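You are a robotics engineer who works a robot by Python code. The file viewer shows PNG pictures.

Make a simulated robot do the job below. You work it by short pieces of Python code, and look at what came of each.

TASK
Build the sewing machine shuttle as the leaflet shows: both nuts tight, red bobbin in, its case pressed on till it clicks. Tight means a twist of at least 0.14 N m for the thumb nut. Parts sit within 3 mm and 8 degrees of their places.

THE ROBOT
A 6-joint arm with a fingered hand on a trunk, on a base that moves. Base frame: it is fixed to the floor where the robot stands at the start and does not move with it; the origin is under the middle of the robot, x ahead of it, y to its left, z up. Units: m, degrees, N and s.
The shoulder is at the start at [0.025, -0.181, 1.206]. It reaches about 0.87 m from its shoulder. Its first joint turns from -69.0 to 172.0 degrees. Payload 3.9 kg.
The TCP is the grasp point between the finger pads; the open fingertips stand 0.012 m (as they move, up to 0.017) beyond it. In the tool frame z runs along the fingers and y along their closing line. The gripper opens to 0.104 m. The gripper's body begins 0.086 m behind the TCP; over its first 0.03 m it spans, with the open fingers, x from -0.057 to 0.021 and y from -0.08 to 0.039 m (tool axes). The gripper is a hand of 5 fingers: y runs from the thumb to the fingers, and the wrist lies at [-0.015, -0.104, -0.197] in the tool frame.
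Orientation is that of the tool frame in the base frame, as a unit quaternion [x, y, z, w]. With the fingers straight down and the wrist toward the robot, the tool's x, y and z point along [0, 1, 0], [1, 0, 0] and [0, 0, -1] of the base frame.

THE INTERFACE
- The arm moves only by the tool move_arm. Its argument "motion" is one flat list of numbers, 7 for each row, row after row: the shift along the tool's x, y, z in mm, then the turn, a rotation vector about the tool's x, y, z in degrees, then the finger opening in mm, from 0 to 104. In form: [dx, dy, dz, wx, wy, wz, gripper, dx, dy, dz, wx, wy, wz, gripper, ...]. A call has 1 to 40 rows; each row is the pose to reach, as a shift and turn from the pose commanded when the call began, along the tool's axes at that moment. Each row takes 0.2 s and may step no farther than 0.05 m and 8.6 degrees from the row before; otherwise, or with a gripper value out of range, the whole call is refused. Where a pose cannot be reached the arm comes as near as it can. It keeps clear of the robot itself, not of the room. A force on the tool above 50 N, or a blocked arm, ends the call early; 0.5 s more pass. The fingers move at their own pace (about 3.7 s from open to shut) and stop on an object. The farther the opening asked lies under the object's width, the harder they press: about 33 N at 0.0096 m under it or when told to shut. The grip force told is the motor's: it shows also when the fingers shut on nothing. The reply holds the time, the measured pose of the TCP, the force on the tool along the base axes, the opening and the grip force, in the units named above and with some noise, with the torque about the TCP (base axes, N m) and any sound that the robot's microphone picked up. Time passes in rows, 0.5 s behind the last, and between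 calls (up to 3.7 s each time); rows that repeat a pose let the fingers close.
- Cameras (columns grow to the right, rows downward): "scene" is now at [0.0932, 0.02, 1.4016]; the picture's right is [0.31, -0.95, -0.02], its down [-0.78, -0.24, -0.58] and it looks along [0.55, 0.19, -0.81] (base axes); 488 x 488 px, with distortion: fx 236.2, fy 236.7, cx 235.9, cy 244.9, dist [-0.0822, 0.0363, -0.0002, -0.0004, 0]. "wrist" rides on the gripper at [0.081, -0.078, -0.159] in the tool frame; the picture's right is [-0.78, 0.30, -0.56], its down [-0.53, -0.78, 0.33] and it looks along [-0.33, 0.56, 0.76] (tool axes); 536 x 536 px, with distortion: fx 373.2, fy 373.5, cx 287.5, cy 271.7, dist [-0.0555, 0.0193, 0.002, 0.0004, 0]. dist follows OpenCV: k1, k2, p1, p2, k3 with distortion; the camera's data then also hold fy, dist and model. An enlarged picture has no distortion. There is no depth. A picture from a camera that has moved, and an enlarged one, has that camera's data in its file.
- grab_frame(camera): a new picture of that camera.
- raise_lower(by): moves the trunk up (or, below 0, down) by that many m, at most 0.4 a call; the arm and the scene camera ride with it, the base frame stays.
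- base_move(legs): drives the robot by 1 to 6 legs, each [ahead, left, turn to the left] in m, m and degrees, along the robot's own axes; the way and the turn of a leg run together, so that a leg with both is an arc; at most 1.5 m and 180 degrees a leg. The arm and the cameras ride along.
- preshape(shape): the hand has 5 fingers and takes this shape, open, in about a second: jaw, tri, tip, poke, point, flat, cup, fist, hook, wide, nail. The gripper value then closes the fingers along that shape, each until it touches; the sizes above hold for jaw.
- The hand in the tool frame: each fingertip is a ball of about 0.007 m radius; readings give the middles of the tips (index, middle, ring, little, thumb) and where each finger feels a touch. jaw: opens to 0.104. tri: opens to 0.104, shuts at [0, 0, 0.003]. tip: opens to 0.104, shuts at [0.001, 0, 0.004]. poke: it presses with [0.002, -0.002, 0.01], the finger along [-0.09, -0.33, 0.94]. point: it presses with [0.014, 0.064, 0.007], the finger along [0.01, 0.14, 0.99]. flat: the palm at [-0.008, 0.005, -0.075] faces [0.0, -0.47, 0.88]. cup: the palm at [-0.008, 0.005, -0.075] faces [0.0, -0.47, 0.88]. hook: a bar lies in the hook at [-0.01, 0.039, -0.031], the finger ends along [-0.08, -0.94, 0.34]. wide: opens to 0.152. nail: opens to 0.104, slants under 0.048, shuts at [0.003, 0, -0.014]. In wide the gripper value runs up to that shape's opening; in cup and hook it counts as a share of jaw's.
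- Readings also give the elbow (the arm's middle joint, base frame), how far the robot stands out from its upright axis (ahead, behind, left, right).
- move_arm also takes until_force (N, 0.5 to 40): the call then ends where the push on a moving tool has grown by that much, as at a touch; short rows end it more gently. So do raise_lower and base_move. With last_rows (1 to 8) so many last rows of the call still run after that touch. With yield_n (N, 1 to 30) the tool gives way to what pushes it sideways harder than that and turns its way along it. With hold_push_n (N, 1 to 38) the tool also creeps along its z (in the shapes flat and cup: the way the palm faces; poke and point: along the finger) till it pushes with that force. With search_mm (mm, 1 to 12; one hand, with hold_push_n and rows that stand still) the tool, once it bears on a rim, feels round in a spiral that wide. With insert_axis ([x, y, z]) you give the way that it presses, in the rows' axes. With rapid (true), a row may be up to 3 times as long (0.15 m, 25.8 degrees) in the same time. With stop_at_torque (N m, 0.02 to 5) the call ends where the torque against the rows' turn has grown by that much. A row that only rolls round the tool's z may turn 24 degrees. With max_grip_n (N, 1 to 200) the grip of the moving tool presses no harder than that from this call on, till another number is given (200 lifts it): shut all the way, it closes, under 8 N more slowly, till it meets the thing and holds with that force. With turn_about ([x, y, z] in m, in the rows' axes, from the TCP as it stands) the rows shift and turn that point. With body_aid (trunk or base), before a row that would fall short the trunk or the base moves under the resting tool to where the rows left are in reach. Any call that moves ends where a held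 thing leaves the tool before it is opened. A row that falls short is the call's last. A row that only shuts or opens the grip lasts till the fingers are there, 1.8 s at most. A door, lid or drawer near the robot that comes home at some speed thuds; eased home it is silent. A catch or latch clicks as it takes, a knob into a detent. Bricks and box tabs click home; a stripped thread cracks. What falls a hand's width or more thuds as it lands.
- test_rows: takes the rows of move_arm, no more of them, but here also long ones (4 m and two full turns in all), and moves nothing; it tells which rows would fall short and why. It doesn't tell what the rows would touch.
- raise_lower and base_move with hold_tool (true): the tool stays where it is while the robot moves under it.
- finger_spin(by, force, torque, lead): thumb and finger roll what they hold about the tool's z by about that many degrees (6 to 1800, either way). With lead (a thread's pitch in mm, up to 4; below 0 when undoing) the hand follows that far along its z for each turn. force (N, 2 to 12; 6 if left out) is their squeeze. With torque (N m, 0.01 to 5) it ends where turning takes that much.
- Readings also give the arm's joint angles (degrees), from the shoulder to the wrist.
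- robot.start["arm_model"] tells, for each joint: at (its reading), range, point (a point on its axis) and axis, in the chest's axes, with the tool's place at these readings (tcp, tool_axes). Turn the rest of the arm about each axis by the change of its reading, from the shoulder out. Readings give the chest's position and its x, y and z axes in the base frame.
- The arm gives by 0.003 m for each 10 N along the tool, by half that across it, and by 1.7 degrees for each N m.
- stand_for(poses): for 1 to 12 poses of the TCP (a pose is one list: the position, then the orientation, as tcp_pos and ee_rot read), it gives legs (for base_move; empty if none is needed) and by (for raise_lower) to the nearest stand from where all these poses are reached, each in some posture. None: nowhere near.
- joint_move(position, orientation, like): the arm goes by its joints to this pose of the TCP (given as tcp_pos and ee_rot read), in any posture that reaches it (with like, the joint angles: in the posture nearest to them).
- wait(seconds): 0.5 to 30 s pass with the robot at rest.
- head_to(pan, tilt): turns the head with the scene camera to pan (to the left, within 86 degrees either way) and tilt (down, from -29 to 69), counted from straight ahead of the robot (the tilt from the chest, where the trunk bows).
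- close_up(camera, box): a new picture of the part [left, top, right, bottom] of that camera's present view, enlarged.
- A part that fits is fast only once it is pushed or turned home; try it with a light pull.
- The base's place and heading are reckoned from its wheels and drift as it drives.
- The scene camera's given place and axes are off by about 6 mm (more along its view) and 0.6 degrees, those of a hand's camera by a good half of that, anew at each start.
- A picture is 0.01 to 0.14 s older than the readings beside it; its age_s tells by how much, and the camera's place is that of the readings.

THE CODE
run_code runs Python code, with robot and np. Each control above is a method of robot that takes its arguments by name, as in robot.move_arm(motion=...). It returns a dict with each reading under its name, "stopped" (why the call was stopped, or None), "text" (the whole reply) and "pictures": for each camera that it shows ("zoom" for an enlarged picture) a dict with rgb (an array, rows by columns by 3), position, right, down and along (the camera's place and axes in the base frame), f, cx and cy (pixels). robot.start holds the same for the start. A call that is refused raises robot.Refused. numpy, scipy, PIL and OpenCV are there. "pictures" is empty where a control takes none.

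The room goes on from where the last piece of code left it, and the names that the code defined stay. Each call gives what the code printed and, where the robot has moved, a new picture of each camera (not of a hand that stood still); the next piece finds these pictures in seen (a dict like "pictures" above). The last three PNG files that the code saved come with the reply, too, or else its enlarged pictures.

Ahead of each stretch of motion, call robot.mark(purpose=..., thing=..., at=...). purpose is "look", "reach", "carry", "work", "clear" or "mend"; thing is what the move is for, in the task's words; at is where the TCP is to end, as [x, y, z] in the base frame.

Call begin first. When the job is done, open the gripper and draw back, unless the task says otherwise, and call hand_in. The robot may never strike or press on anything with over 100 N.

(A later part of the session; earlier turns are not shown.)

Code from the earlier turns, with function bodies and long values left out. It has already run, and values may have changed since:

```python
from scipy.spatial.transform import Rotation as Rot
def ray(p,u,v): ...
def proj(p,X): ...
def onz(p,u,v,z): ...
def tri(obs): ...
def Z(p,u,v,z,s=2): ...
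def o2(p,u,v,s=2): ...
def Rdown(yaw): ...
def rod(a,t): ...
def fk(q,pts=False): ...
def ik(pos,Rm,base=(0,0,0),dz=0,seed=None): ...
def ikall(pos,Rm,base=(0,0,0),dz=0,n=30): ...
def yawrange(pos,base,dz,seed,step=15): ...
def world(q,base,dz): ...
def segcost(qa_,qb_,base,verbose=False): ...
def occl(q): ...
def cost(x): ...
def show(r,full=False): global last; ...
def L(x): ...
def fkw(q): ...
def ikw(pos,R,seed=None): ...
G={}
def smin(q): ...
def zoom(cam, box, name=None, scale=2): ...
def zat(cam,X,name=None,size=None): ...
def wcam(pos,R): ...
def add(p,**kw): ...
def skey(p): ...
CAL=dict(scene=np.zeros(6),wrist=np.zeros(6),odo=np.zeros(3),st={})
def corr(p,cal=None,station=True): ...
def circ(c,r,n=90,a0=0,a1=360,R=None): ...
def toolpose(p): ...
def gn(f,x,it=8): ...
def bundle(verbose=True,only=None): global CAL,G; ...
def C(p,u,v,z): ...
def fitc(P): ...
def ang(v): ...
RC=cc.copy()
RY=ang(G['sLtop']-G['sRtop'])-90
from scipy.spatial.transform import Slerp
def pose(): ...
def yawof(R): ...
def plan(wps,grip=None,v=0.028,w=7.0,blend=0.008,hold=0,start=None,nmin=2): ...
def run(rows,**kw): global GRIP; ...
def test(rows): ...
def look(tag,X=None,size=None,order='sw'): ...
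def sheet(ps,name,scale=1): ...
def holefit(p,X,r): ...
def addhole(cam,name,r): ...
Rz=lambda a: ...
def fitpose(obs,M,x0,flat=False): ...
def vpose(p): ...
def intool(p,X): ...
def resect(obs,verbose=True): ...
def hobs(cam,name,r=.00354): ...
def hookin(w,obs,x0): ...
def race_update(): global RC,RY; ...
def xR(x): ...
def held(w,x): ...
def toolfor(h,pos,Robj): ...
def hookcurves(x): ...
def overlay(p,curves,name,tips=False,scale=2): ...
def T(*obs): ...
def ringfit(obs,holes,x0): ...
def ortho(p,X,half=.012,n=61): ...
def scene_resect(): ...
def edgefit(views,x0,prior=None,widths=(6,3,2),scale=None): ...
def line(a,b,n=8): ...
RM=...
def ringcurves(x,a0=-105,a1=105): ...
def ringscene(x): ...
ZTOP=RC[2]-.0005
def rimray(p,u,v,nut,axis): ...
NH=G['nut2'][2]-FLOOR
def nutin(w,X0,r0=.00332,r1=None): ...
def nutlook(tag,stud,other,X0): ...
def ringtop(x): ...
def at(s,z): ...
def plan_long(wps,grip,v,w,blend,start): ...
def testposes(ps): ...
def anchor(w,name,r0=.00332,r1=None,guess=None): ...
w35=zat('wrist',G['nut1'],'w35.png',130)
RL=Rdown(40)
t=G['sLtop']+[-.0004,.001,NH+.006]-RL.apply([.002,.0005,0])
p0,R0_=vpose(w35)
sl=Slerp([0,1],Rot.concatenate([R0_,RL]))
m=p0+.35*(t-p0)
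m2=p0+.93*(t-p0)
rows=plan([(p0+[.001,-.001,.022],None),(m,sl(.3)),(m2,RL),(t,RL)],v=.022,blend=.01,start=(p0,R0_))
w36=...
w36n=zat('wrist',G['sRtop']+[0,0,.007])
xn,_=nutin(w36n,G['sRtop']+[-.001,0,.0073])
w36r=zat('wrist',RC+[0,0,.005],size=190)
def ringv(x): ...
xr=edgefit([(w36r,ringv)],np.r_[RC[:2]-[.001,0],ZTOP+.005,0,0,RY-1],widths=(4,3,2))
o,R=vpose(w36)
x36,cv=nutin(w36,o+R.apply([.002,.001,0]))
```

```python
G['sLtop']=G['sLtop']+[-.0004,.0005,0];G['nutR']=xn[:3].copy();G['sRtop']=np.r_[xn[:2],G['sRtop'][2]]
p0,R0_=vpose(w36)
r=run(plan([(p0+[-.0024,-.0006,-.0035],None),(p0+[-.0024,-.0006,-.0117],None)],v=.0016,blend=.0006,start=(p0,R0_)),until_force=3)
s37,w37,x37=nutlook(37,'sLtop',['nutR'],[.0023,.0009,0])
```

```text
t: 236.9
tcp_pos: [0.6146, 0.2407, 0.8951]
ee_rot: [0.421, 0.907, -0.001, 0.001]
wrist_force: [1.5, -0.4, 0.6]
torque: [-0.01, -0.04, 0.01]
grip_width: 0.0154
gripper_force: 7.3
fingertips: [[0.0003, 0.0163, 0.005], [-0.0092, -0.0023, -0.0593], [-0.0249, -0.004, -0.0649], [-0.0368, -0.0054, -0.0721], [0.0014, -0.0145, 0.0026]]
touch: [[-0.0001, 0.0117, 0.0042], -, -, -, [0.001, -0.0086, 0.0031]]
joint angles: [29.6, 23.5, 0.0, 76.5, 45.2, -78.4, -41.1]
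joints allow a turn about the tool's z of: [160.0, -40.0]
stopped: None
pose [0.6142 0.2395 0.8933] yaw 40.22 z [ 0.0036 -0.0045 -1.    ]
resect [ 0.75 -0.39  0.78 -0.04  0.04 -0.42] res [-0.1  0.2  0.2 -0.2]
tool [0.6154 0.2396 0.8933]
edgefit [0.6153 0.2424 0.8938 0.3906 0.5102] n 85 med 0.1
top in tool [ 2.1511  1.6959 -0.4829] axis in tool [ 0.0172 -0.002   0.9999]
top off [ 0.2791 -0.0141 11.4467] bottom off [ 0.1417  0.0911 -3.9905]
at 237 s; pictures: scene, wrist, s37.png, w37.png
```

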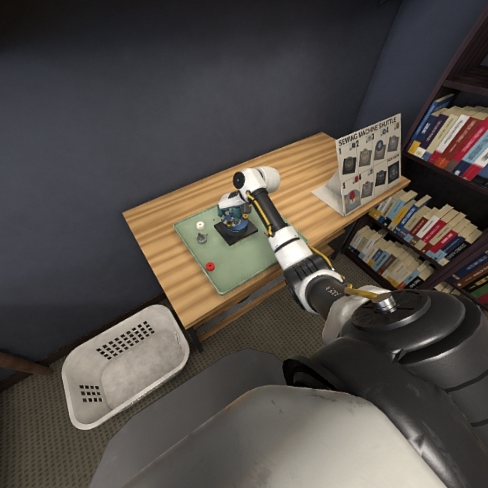

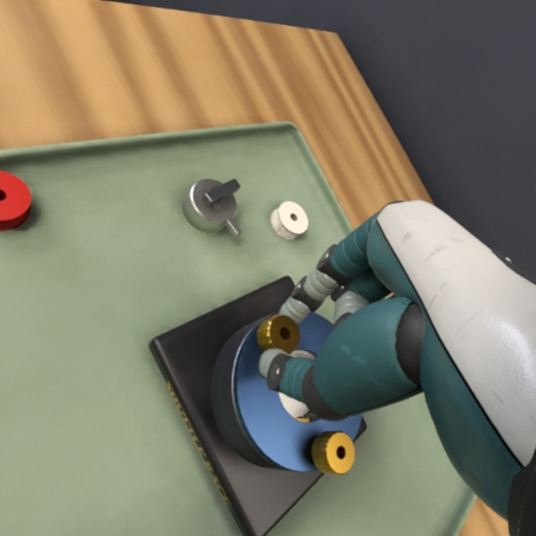

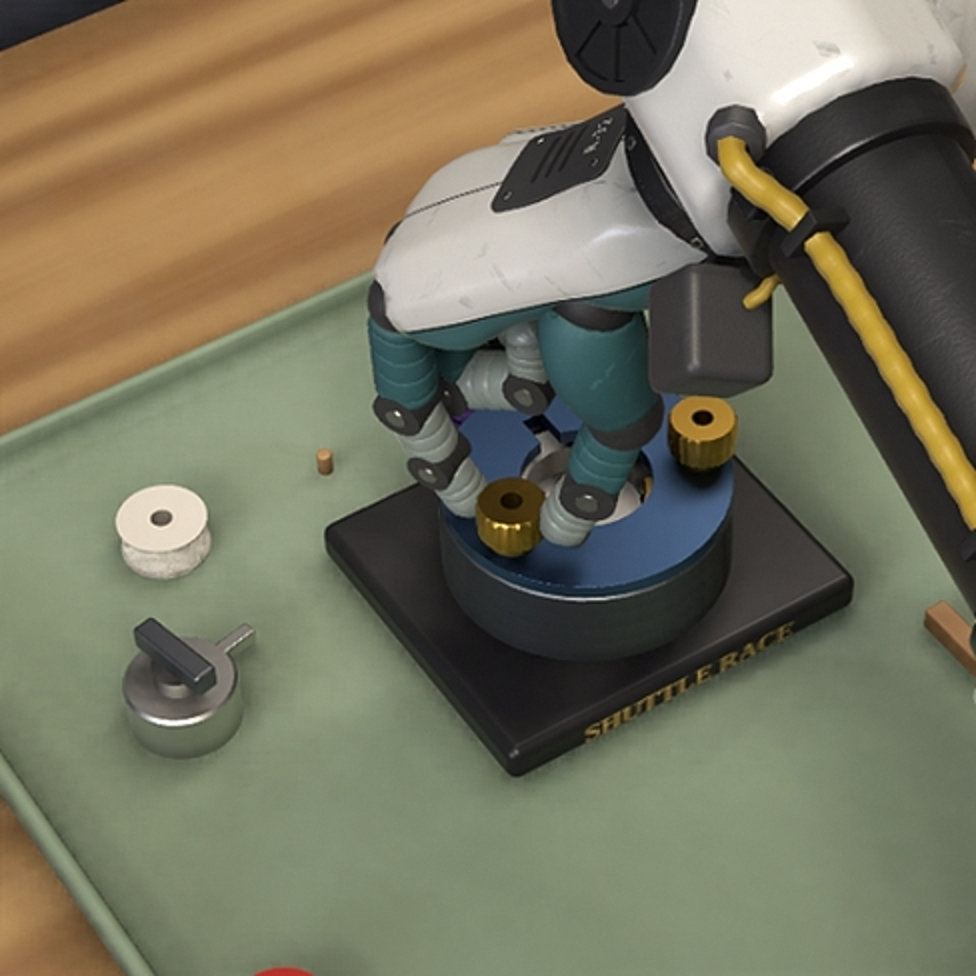

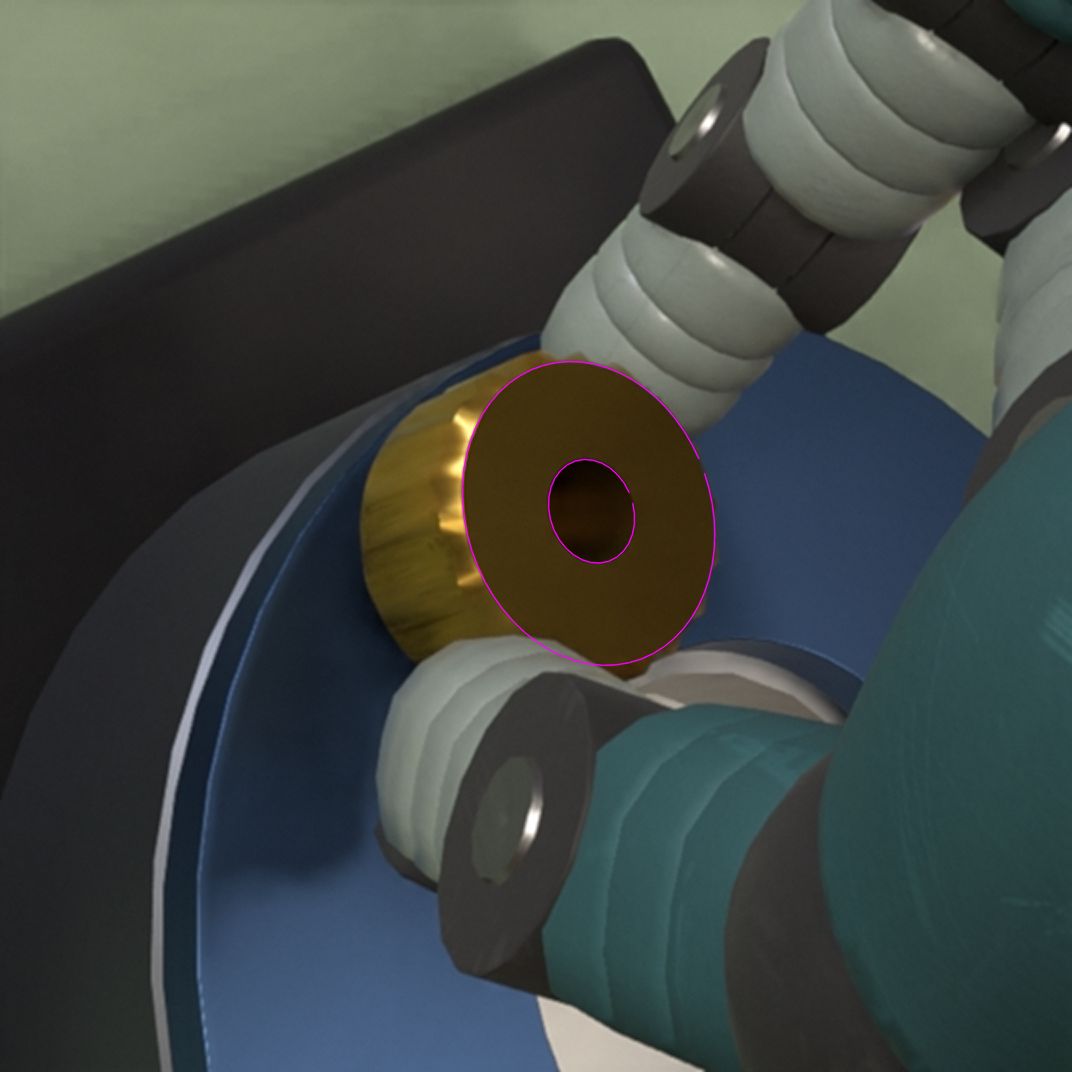

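```python
robot.mark(purpose='work',thing='second thumb nut',at=L(G['sLtop']+[0,0,.007]))
r=run([[.3,.6,0,0,0,0,25],[1.1,1.4,0,0,0,0,25],[1.7,1.9,0,0,0,0,25]])
r=robot.finger_spin(by=1080,force=6,lead=1.0);show(r)
s38,w38,x38=nutlook(38,'sLtop',['nutR'],[.0005,0,-.0008])
```

```text
t: 238.4
tcp_pos: [0.6157, 0.2425, 0.8932]
ee_rot: [0.421, 0.907, -0.002, 0.001]
wrist_force: [-0.5, -0.1, 0.8]
torque: [0.02, 0.01, 0.03]
grip_width: 0.0249
gripper_force: 0.1
fingertips: [[0.0, 0.0202, 0.0044], [-0.0074, -0.0056, -0.0492], [-0.0258, -0.0066, -0.0559], [-0.0361, -0.0082, -0.0619], [0.0, -0.0203, 0.0029]]
joint angles: [29.5, 23.1, 0.0, 76.6, 44.7, -78.5, -41.0]
joints allow a turn about the tool's z of: [160.0, -40.0]
stopped: None
pose [0.6146 0.2444 0.8925] yaw 40.27 z [ 0.0016 -0.0057 -1.    ]
t: 288.1
tcp_pos: [0.6148, 0.2422, 0.8916]
ee_rot: [0.421, 0.907, -0.002, 0.001]
wrist_force: [-0.1, 0.5, 0.5]
mean force: [0.91, 0.29, 0.01]
torque: [0.0, 0.01, 0.0]
grip_width: 0.0257
gripper_force: 0.1
fingertips: [[0.0041, 0.0188, 0.0046], [-0.0091, -0.0036, -0.0496], [-0.0248, -0.0064, -0.0582], [-0.0356, -0.0085, -0.0649], [-0.0019, -0.0213, 0.0031]]
joint angles: [29.4, 23.0, 0.0, 76.3, 44.7, -78.1, -41.2]
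fingers rolled: 1078.0
strokes: 24
stopped: None
resect [ 0.43  0.1   0.52 -0.2   0.03 -0.22] res [-0.1  0.1  0.1 -0.1]
tool [0.6151 0.2423 0.8896]
edgefit [0.6153 0.2424 0.89   0.5276 0.4171] n 79 med 0.19
top in tool [-0.1279  0.2322 -0.313 ] axis in tool [0.0164 0.0036 0.9999]
top off [ 0.3015 -0.011   7.6058] bottom off [ 0.1891  0.1312 -7.8313]
at 288 s; pictures: scene, wrist, s38.png, w38.png
```

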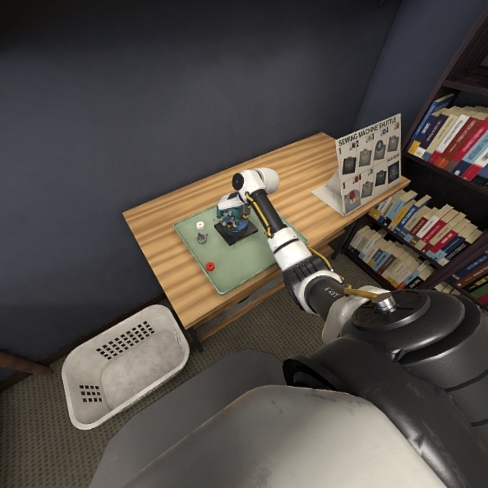

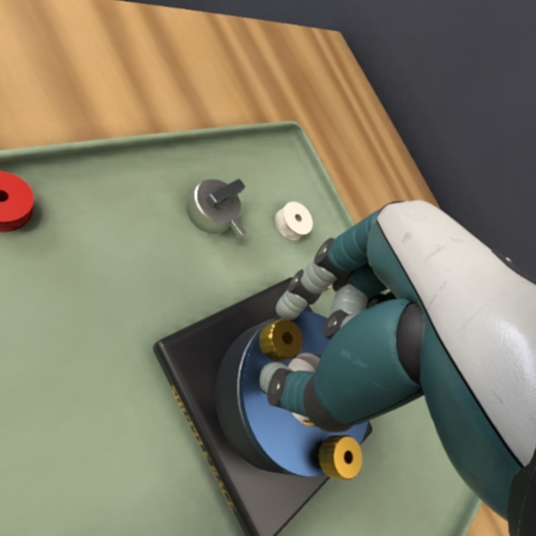

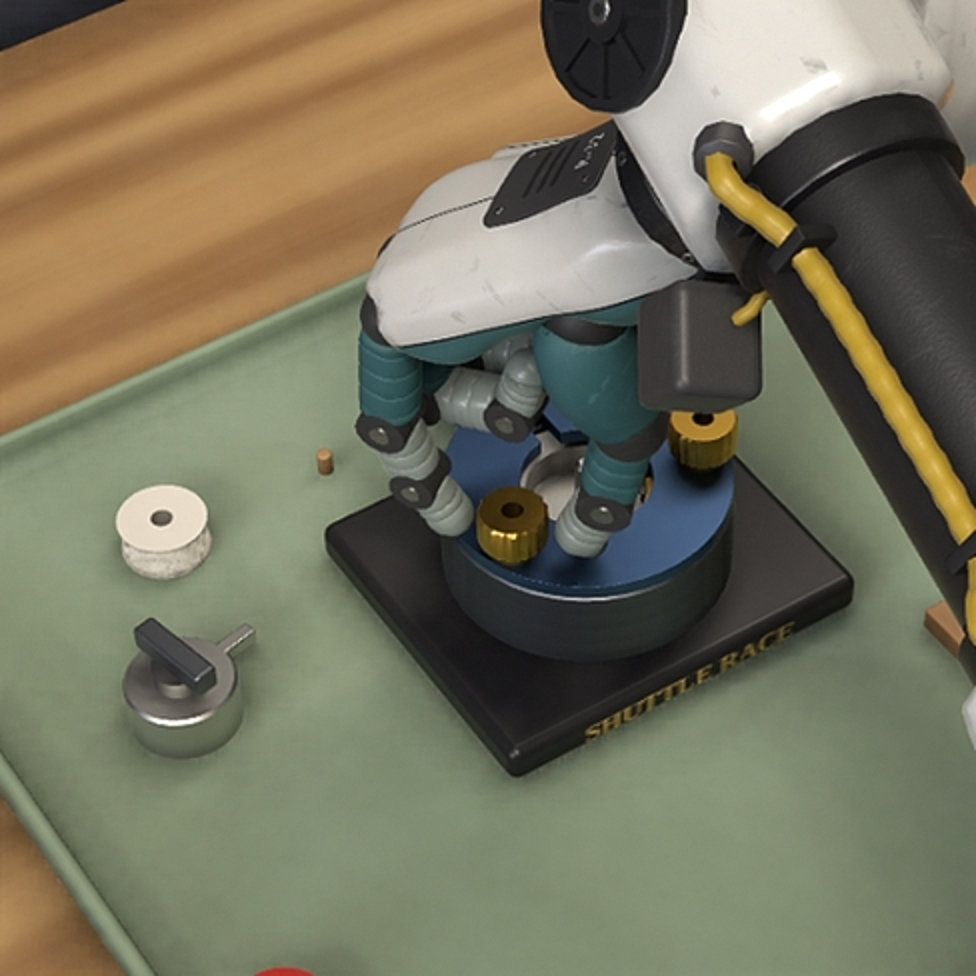

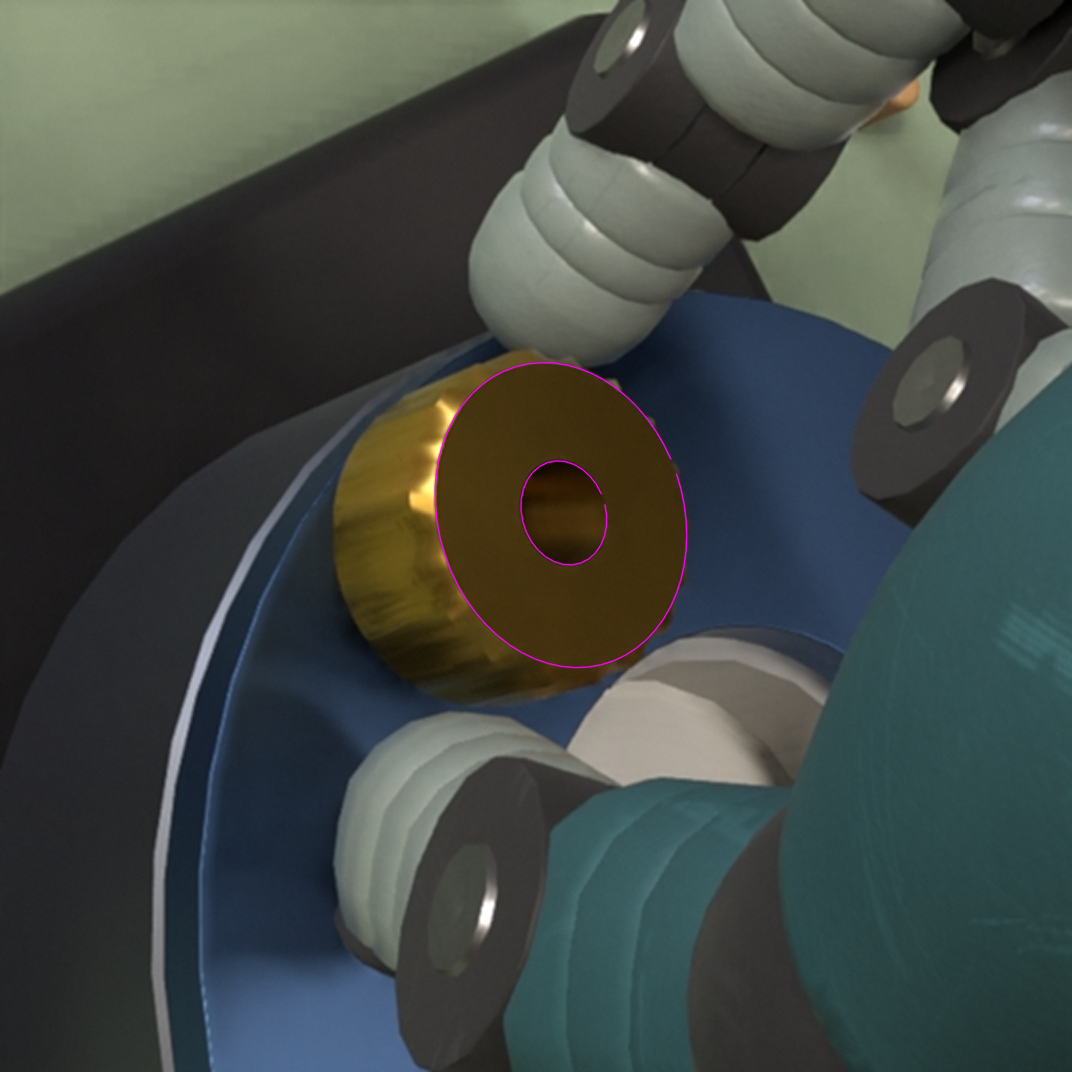

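```python
r=robot.finger_spin(by=180,force=9,lead=1.0);show(r)
s39,w39,x39=nutlook(39,'sLtop',['nutR'],[0,0,-.0006])
```

```text
t: 302.8
tcp_pos: [0.6153, 0.2422, 0.8912]
ee_rot: [0.424, 0.906, -0.002, 0.0]
wrist_force: [0.3, -0.1, 0.0]
mean force: [0.03, 0.32, 0.02]
torque: [0.03, 0.01, 0.01]
grip_width: 0.0252
gripper_force: 0.1
fingertips: [[0.0065, 0.0178, 0.0045], [-0.0083, -0.0032, -0.0495], [-0.0238, -0.0056, -0.0577], [-0.0362, -0.0071, -0.0651], [-0.0049, -0.0203, 0.0032]]
joint angles: [29.5, 22.9, 0.0, 76.1, 44.6, -78.0, -40.9]
fingers rolled: 180.0
strokes: 6
stopped: None
resect [ 0.42 -0.08  0.54 -0.13 -0.04 -0.31] res [-0.1  0.1  0.1 -0.1]
tool [0.6156 0.2424 0.8892]
edgefit [0.6153 0.2424 0.8897 0.4405 0.2564] n 83 med 0.11
top in tool [ 0.1947 -0.22   -0.4638] axis in tool [0.0125 0.0042 0.9999]
top off [ 0.2789 -0.0152  7.3608] bottom off [ 0.2098  0.1035 -8.0768]
at 303 s; pictures: scene, wrist, s39.png, w39.png
```

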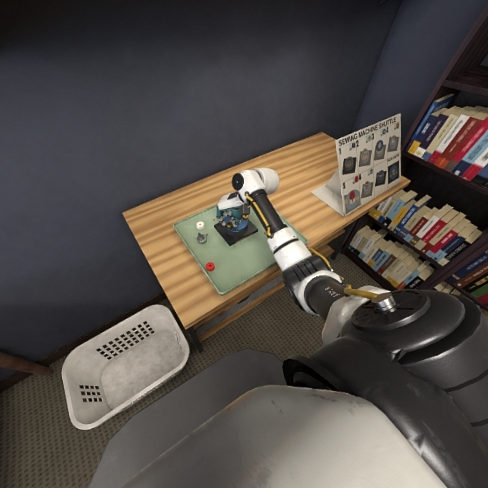

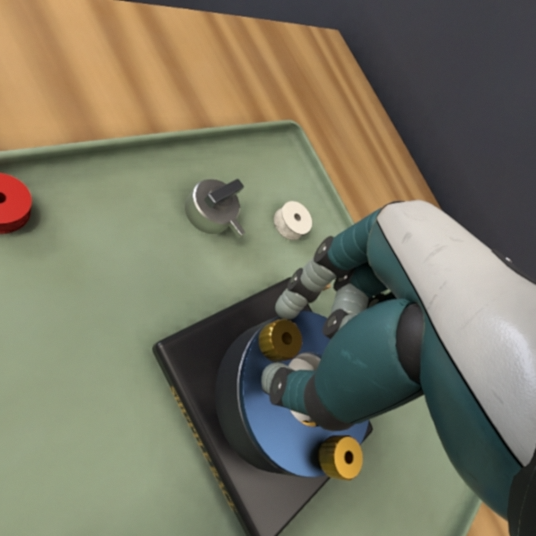

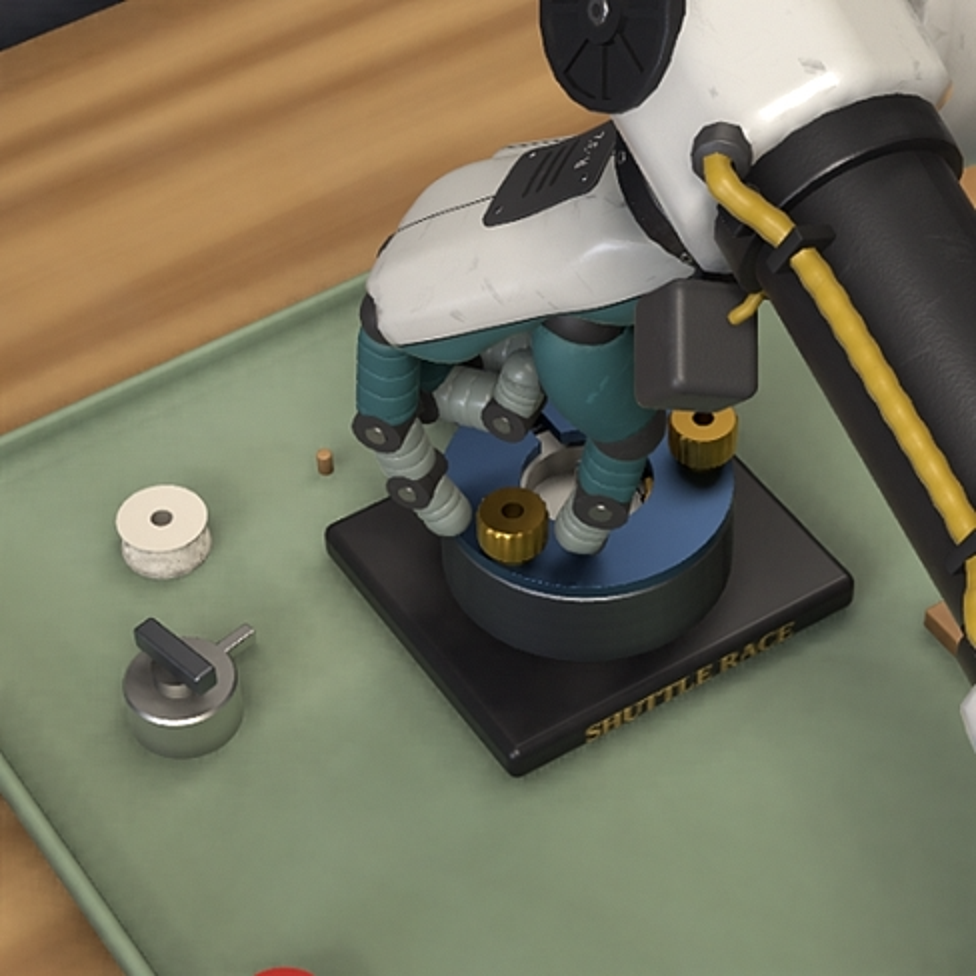

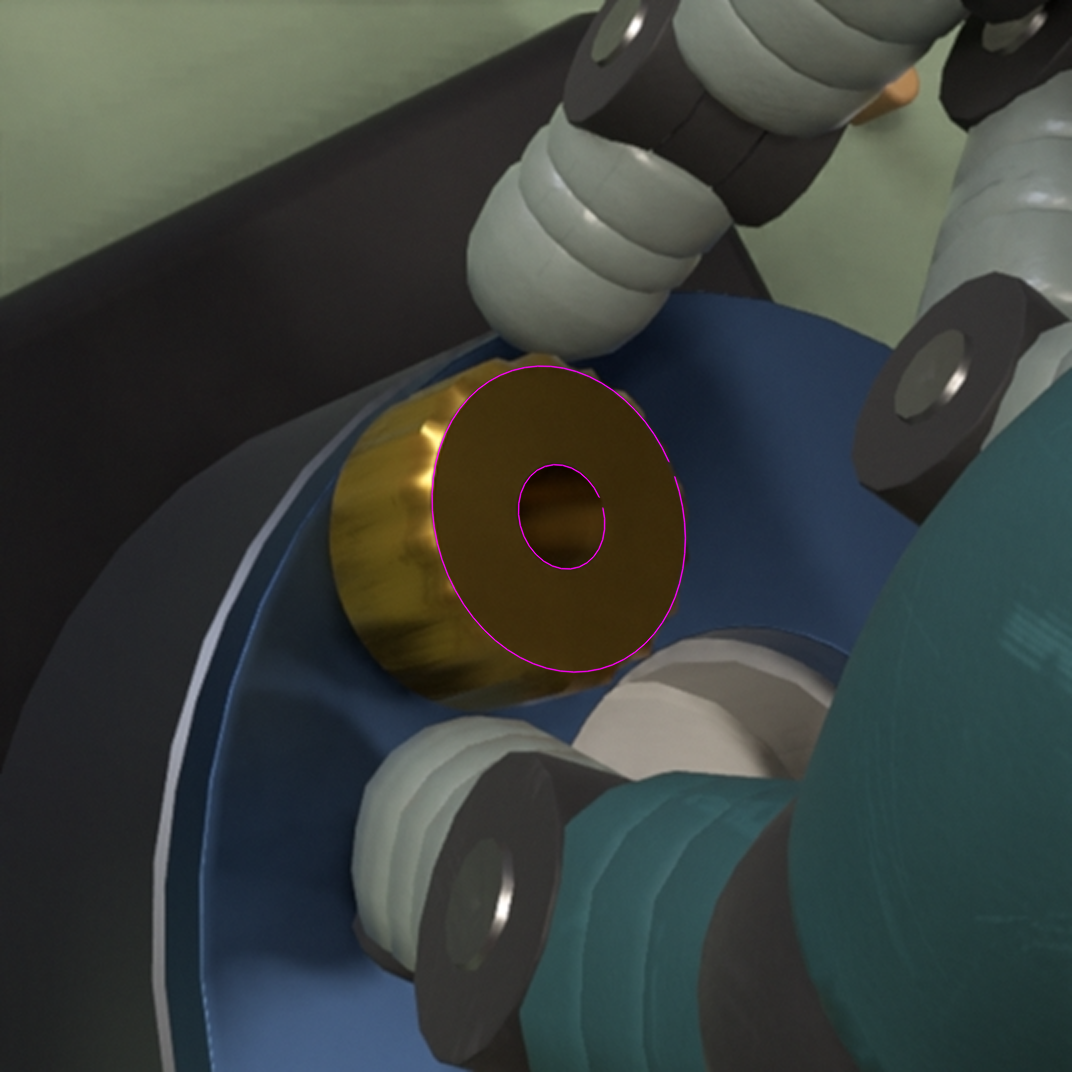

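```python
G['nutL']=x39[:3].copy()
r=robot.preshape(shape='tri');show(r)
w40=zat('wrist',G['nutL'],'w40.png',200)
```

```text
t: 303.7
tcp_pos: [0.6154, 0.2445, 0.8911]
ee_rot: [0.424, 0.906, -0.002, 0.0]
wrist_force: [-0.6, -1.2, -0.1]
torque: [0.01, -0.03, -0.02]
grip_width: 0.0922
gripper_force: 0.0
fingertips: [[0.0079, 0.0562, 0.0031], [-0.0097, 0.0516, 0.0039], [-0.0253, -0.0075, -0.0556], [-0.0369, -0.008, -0.0614], [0.0003, -0.0585, 0.002]]
joint angles: [29.5, 22.9, 0.0, 76.1, 44.6, -78.0, -40.9]
stopped: None
at 304 s; pictures: scene, wrist, w40.png
```

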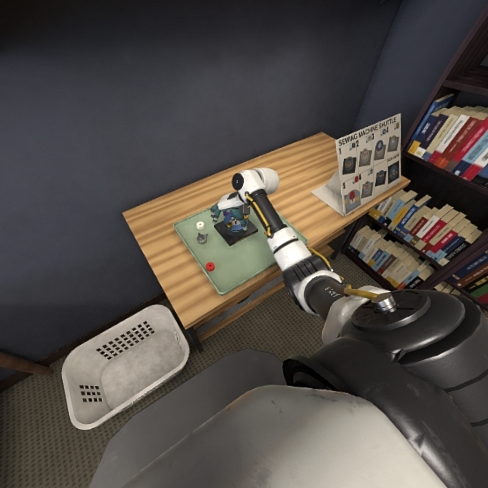

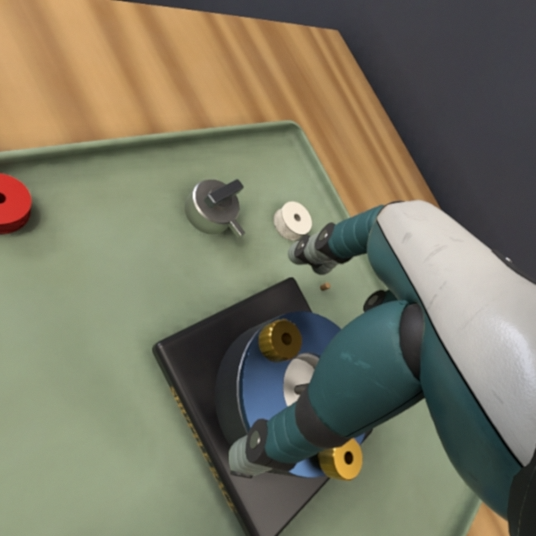

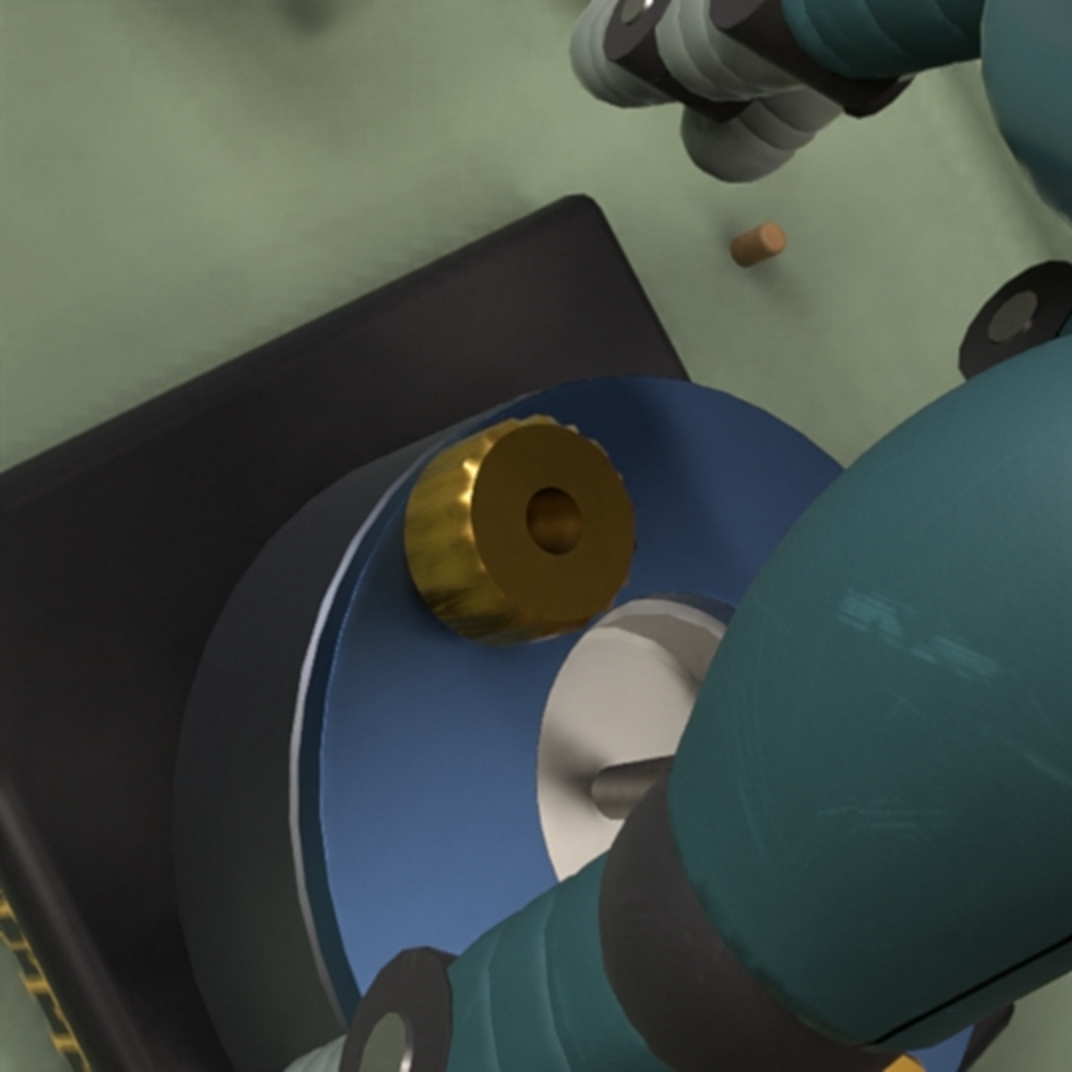

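```python
r=run([[.3,-1.2,.8,0,0,0,26]]*2+[[.3,-1.2,.8,0,0,0,5]]*10,max_grip_n=16)
s41,w41,x41=nutlook(41,'sLtop',['nutR'],[0,.001,-.0013])
```

```text
t: 309.9
tcp_pos: [0.6139, 0.2438, 0.8909]
ee_rot: [0.423, 0.906, -0.001, 0.001]
wrist_force: [-0.2, 0.7, 0.4]
mean force: [-0.45, 0.56, 0.04]
torque: [0.07, -0.01, 0.05]
grip_width: 0.0119
gripper_force: 15.5
fingertips: [[0.0084, 0.0123, 0.0041], [-0.0086, 0.0127, 0.0036], [-0.0248, -0.0055, -0.0649], [-0.0368, -0.0045, -0.0714], [-0.0002, -0.0148, 0.0027]]
touch: [[0.0065, 0.0098, 0.0039], [-0.0068, 0.008, 0.0047], -, -, [0.0003, -0.0098, 0.0031]]
joint angles: [29.2, 23.1, 0.0, 76.3, 44.8, -77.9, -40.9]
joints allow a turn about the tool's z of: [160.0, -40.0]
stopped: None
pose [0.612  0.2432 0.8884] yaw 39.97 z [ 0.0013 -0.0031 -1.    ]
resect [ 1.75  0.12  1.59 -0.49  0.45 -0.48] res [-0.   0.4  0.2 -0.3]
tool [0.6143 0.2424 0.8882]
edgefit [0.6153 0.2423 0.8895 0.1604 0.2554] n 78 med 0.19
top in tool [-0.6545  0.7617 -1.3469] axis in tool [ 0.0095 -0.0001  1.    ]
top off [ 0.3255 -0.0309  7.1712] bottom off [ 0.2567  0.0123 -8.2668]
at 310 s; pictures: scene, wrist, s41.png, w41.png
```

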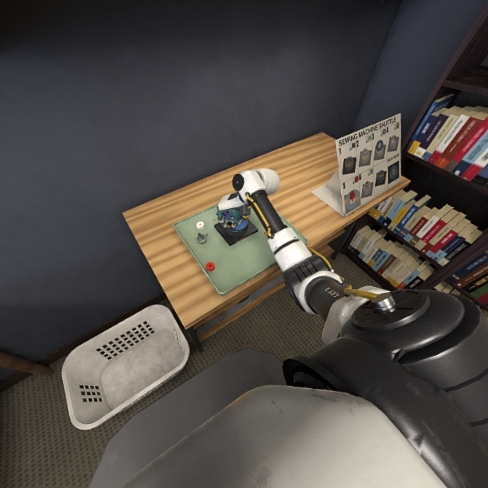

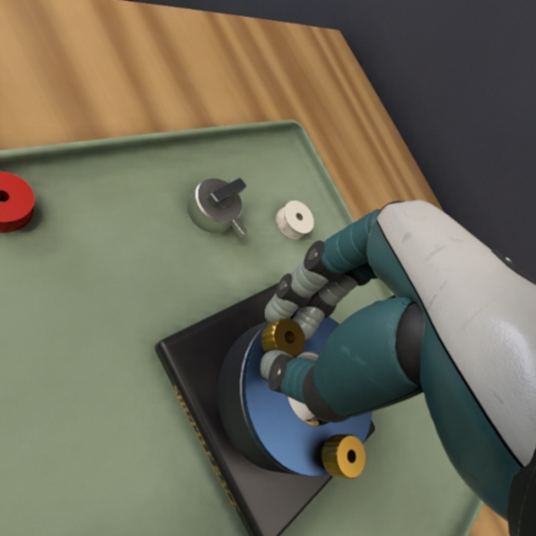

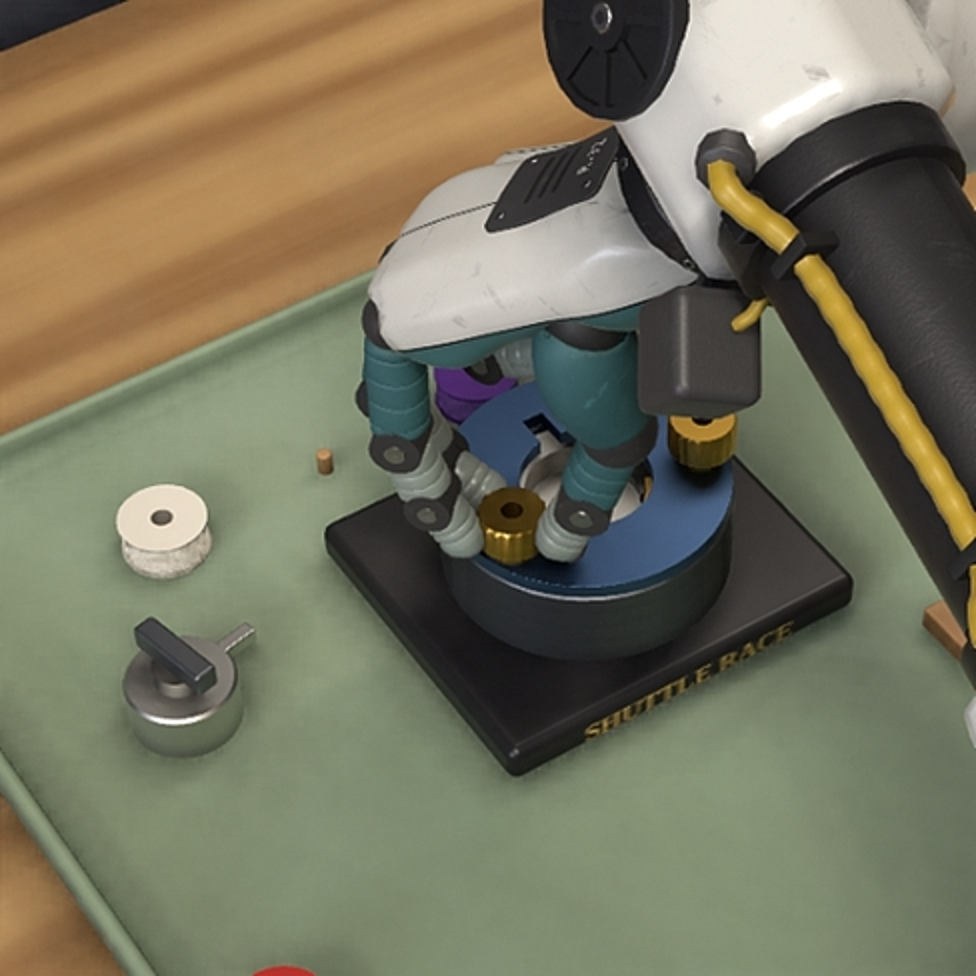

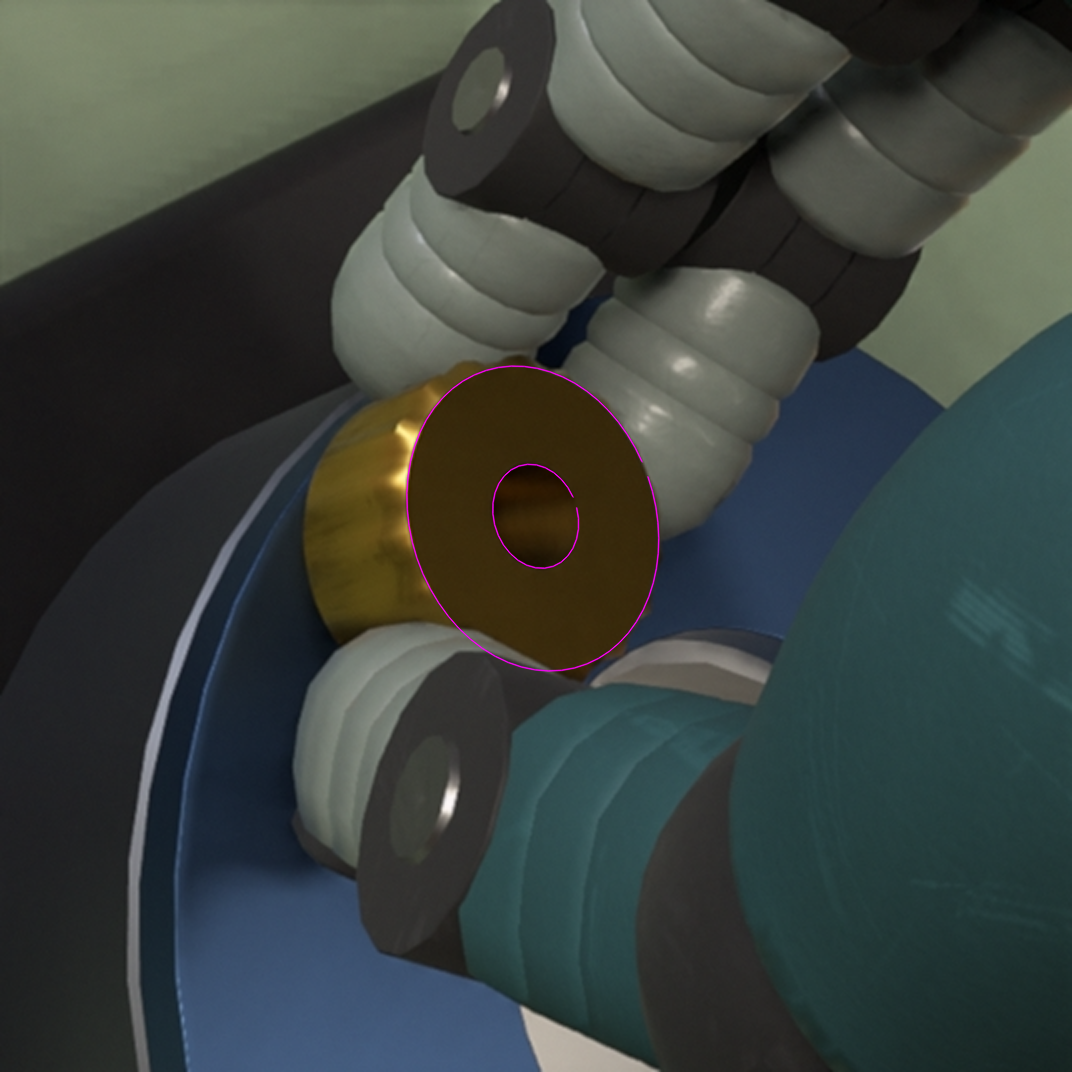

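```python
def torque(n=3):
    v=[]
    for i in range(n):
        r=robot.wait(seconds=0.5);v.append(r['torque']+r['mean force'])
    globals()['last']=r;v=np.array(v);print('Tz',v[:,2],'mean',v.mean(0));return v[:,2].mean()
r=run([[0,0,0,0,0,2.5*i,5] for i in range(1,17)],stop_at_torque=0.2,turn_about=[-.0005,.0006,0])
torque(2)
s42,w42,x42=nutlook(42,'sLtop',['nutR'],[-.0005,.0007,-.0013])
```

```text
t: 314.0
tcp_pos: [0.613, 0.2452, 0.8909]
ee_rot: [0.707, 0.707, -0.003, 0.001]
wrist_force: [-1.1, 4.5, 0.2]
torque: [-0.02, 0.01, 0.16]
grip_width: 0.0118
gripper_force: 15.4
fingertips: [[0.0099, 0.0111, 0.0037], [-0.0076, 0.0146, 0.0035], [-0.0259, -0.0042, -0.065], [-0.0368, -0.0045, -0.0714], [-0.0002, -0.0148, 0.0027]]
touch: [[0.0065, 0.0078, 0.0039], [-0.0056, 0.0098, 0.0033], -, -, [-0.0003, -0.0105, 0.0017]]
joint angles: [22.0, 14.9, 0.0, 85.9, 12.5, -70.8, 2.4]
joints allow a turn about the tool's z of: [120.0, -80.0]
stopped: None
pose [0.6135 0.245  0.8888] yaw 0.22 z [ 0.0006 -0.006  -1.    ]
Tz [0.14 0.14] mean [ 0.015 -0.01   0.14  -1.045  4.285 -0.085]
bad nutR 0.0032825702175008744 0.1772966236093553
resect [ 0.72  0.43  0.27 -0.23  0.35  0.04] res [0.1 0.1]
tool [0.6136 0.2439 0.8889]
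edgefit [0.6145 0.2421 0.8906 0.8041 0.0885] n 78 med 0.2
top in tool [-1.7901  0.8806 -1.6375] axis in tool [ 0.0208 -0.0015  0.9998]
top off [-0.5735 -0.2732  8.2168] bottom off [-0.5974 -0.0566 -7.2199]
at 315 s; pictures: scene, wrist, s42.png, w42.png
```

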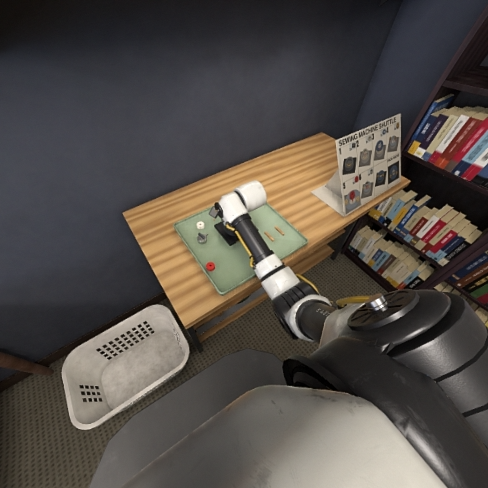

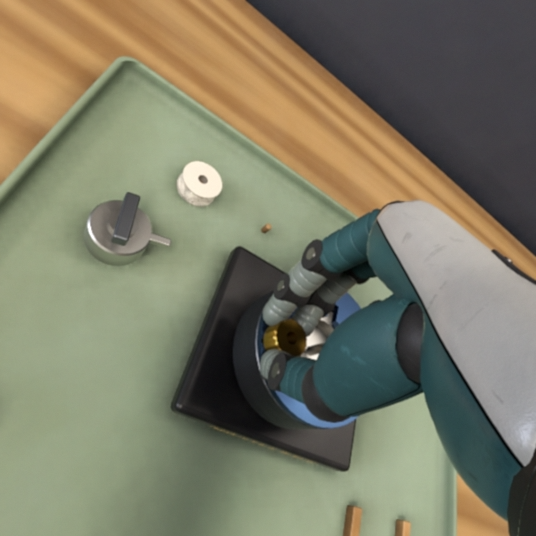

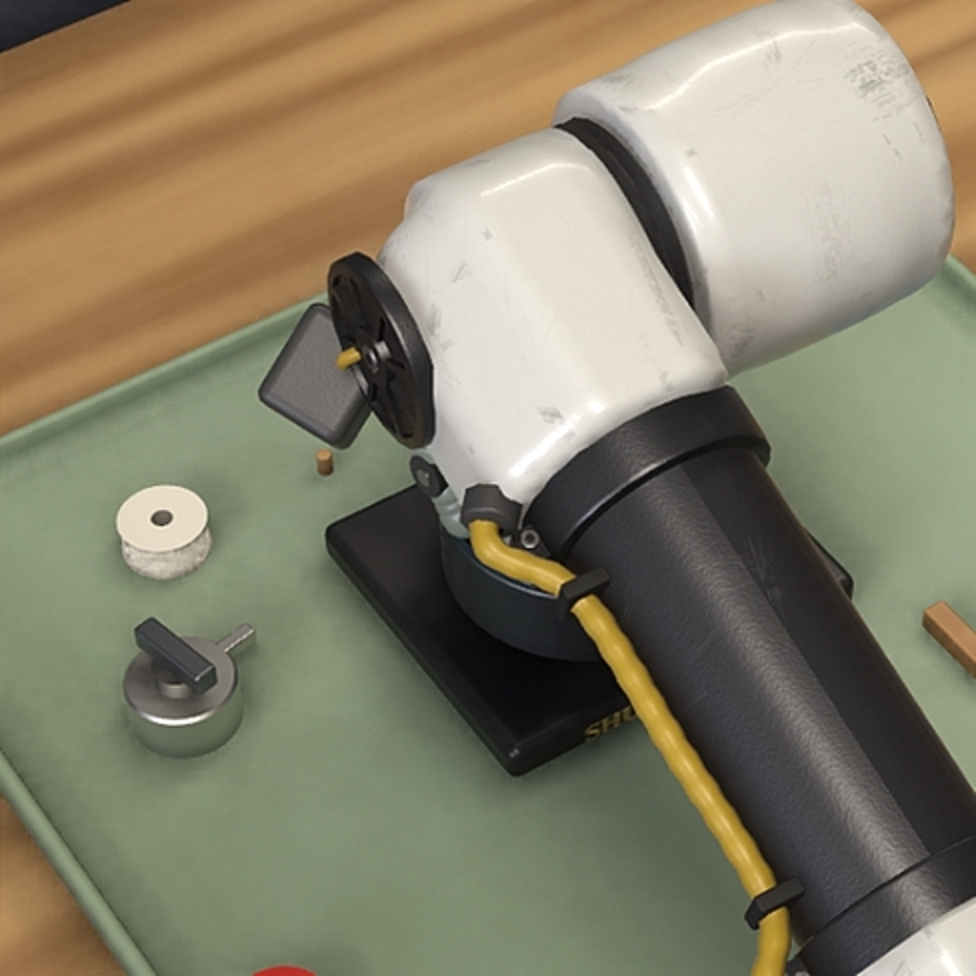

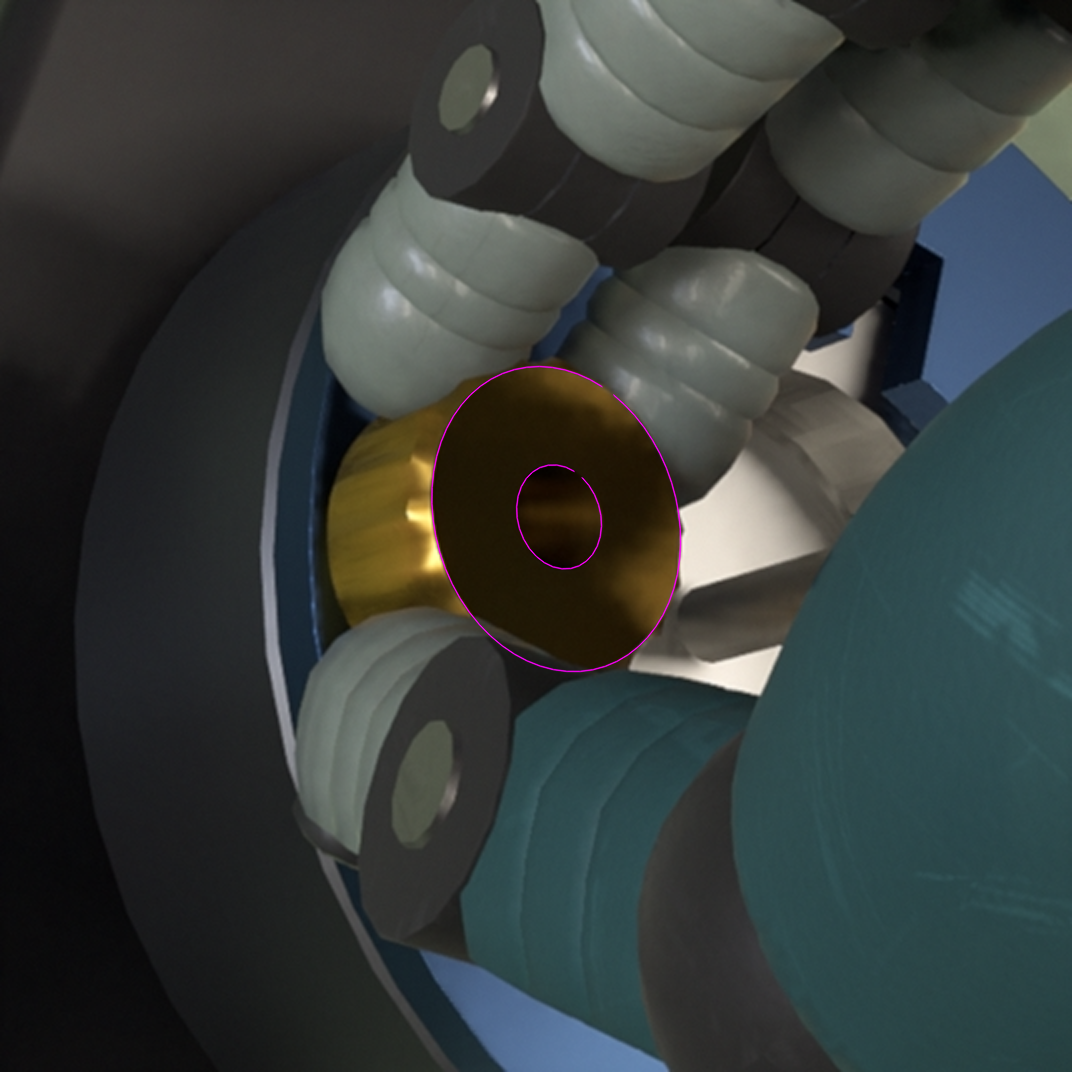

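```python
r=run([[0,0,0,0,0,2.0*i,0] for i in range(1,10)],max_grip_n=22,stop_at_torque=0.1,turn_about=[-.001,.0007,0])
torque(2)
s43,w43=look(43,G['sLtop']+[0,0,.008],130)
```

```text
t: 317.1
tcp_pos: [0.6191, 0.244, 0.8913]
ee_rot: [0.81, 0.587, 0.003, 0.003]
wrist_force: [10.4, 2.5, -0.1]
torque: [0.02, -0.05, 0.04]
grip_width: 0.0029
gripper_force: 22.1
fingertips: [[0.0077, 0.0078, 0.0043], [-0.0057, 0.0097, 0.0034], [-0.0259, -0.0042, -0.065], [-0.0368, -0.0045, -0.0714], [0.0124, 0.0034, -0.0024]]
touch: [-, [-0.0047, 0.006, 0.0038], -, -, -]
joint angles: [22.7, 9.9, 0.0, 84.3, -3.6, -71.3, 21.0]
joints allow a turn about the tool's z of: [100.0, -100.0]
stopped: None
pose [0.6196 0.2446 0.8914] yaw -17.99 z [ 0.0119 -0.0017 -0.9999]
Tz [0.01 0.09] mean [-0.025 -0.025  0.05   9.715  2.525 -0.15 ]
at 318 s; pictures: scene, wrist, s43.png, w43.png
```

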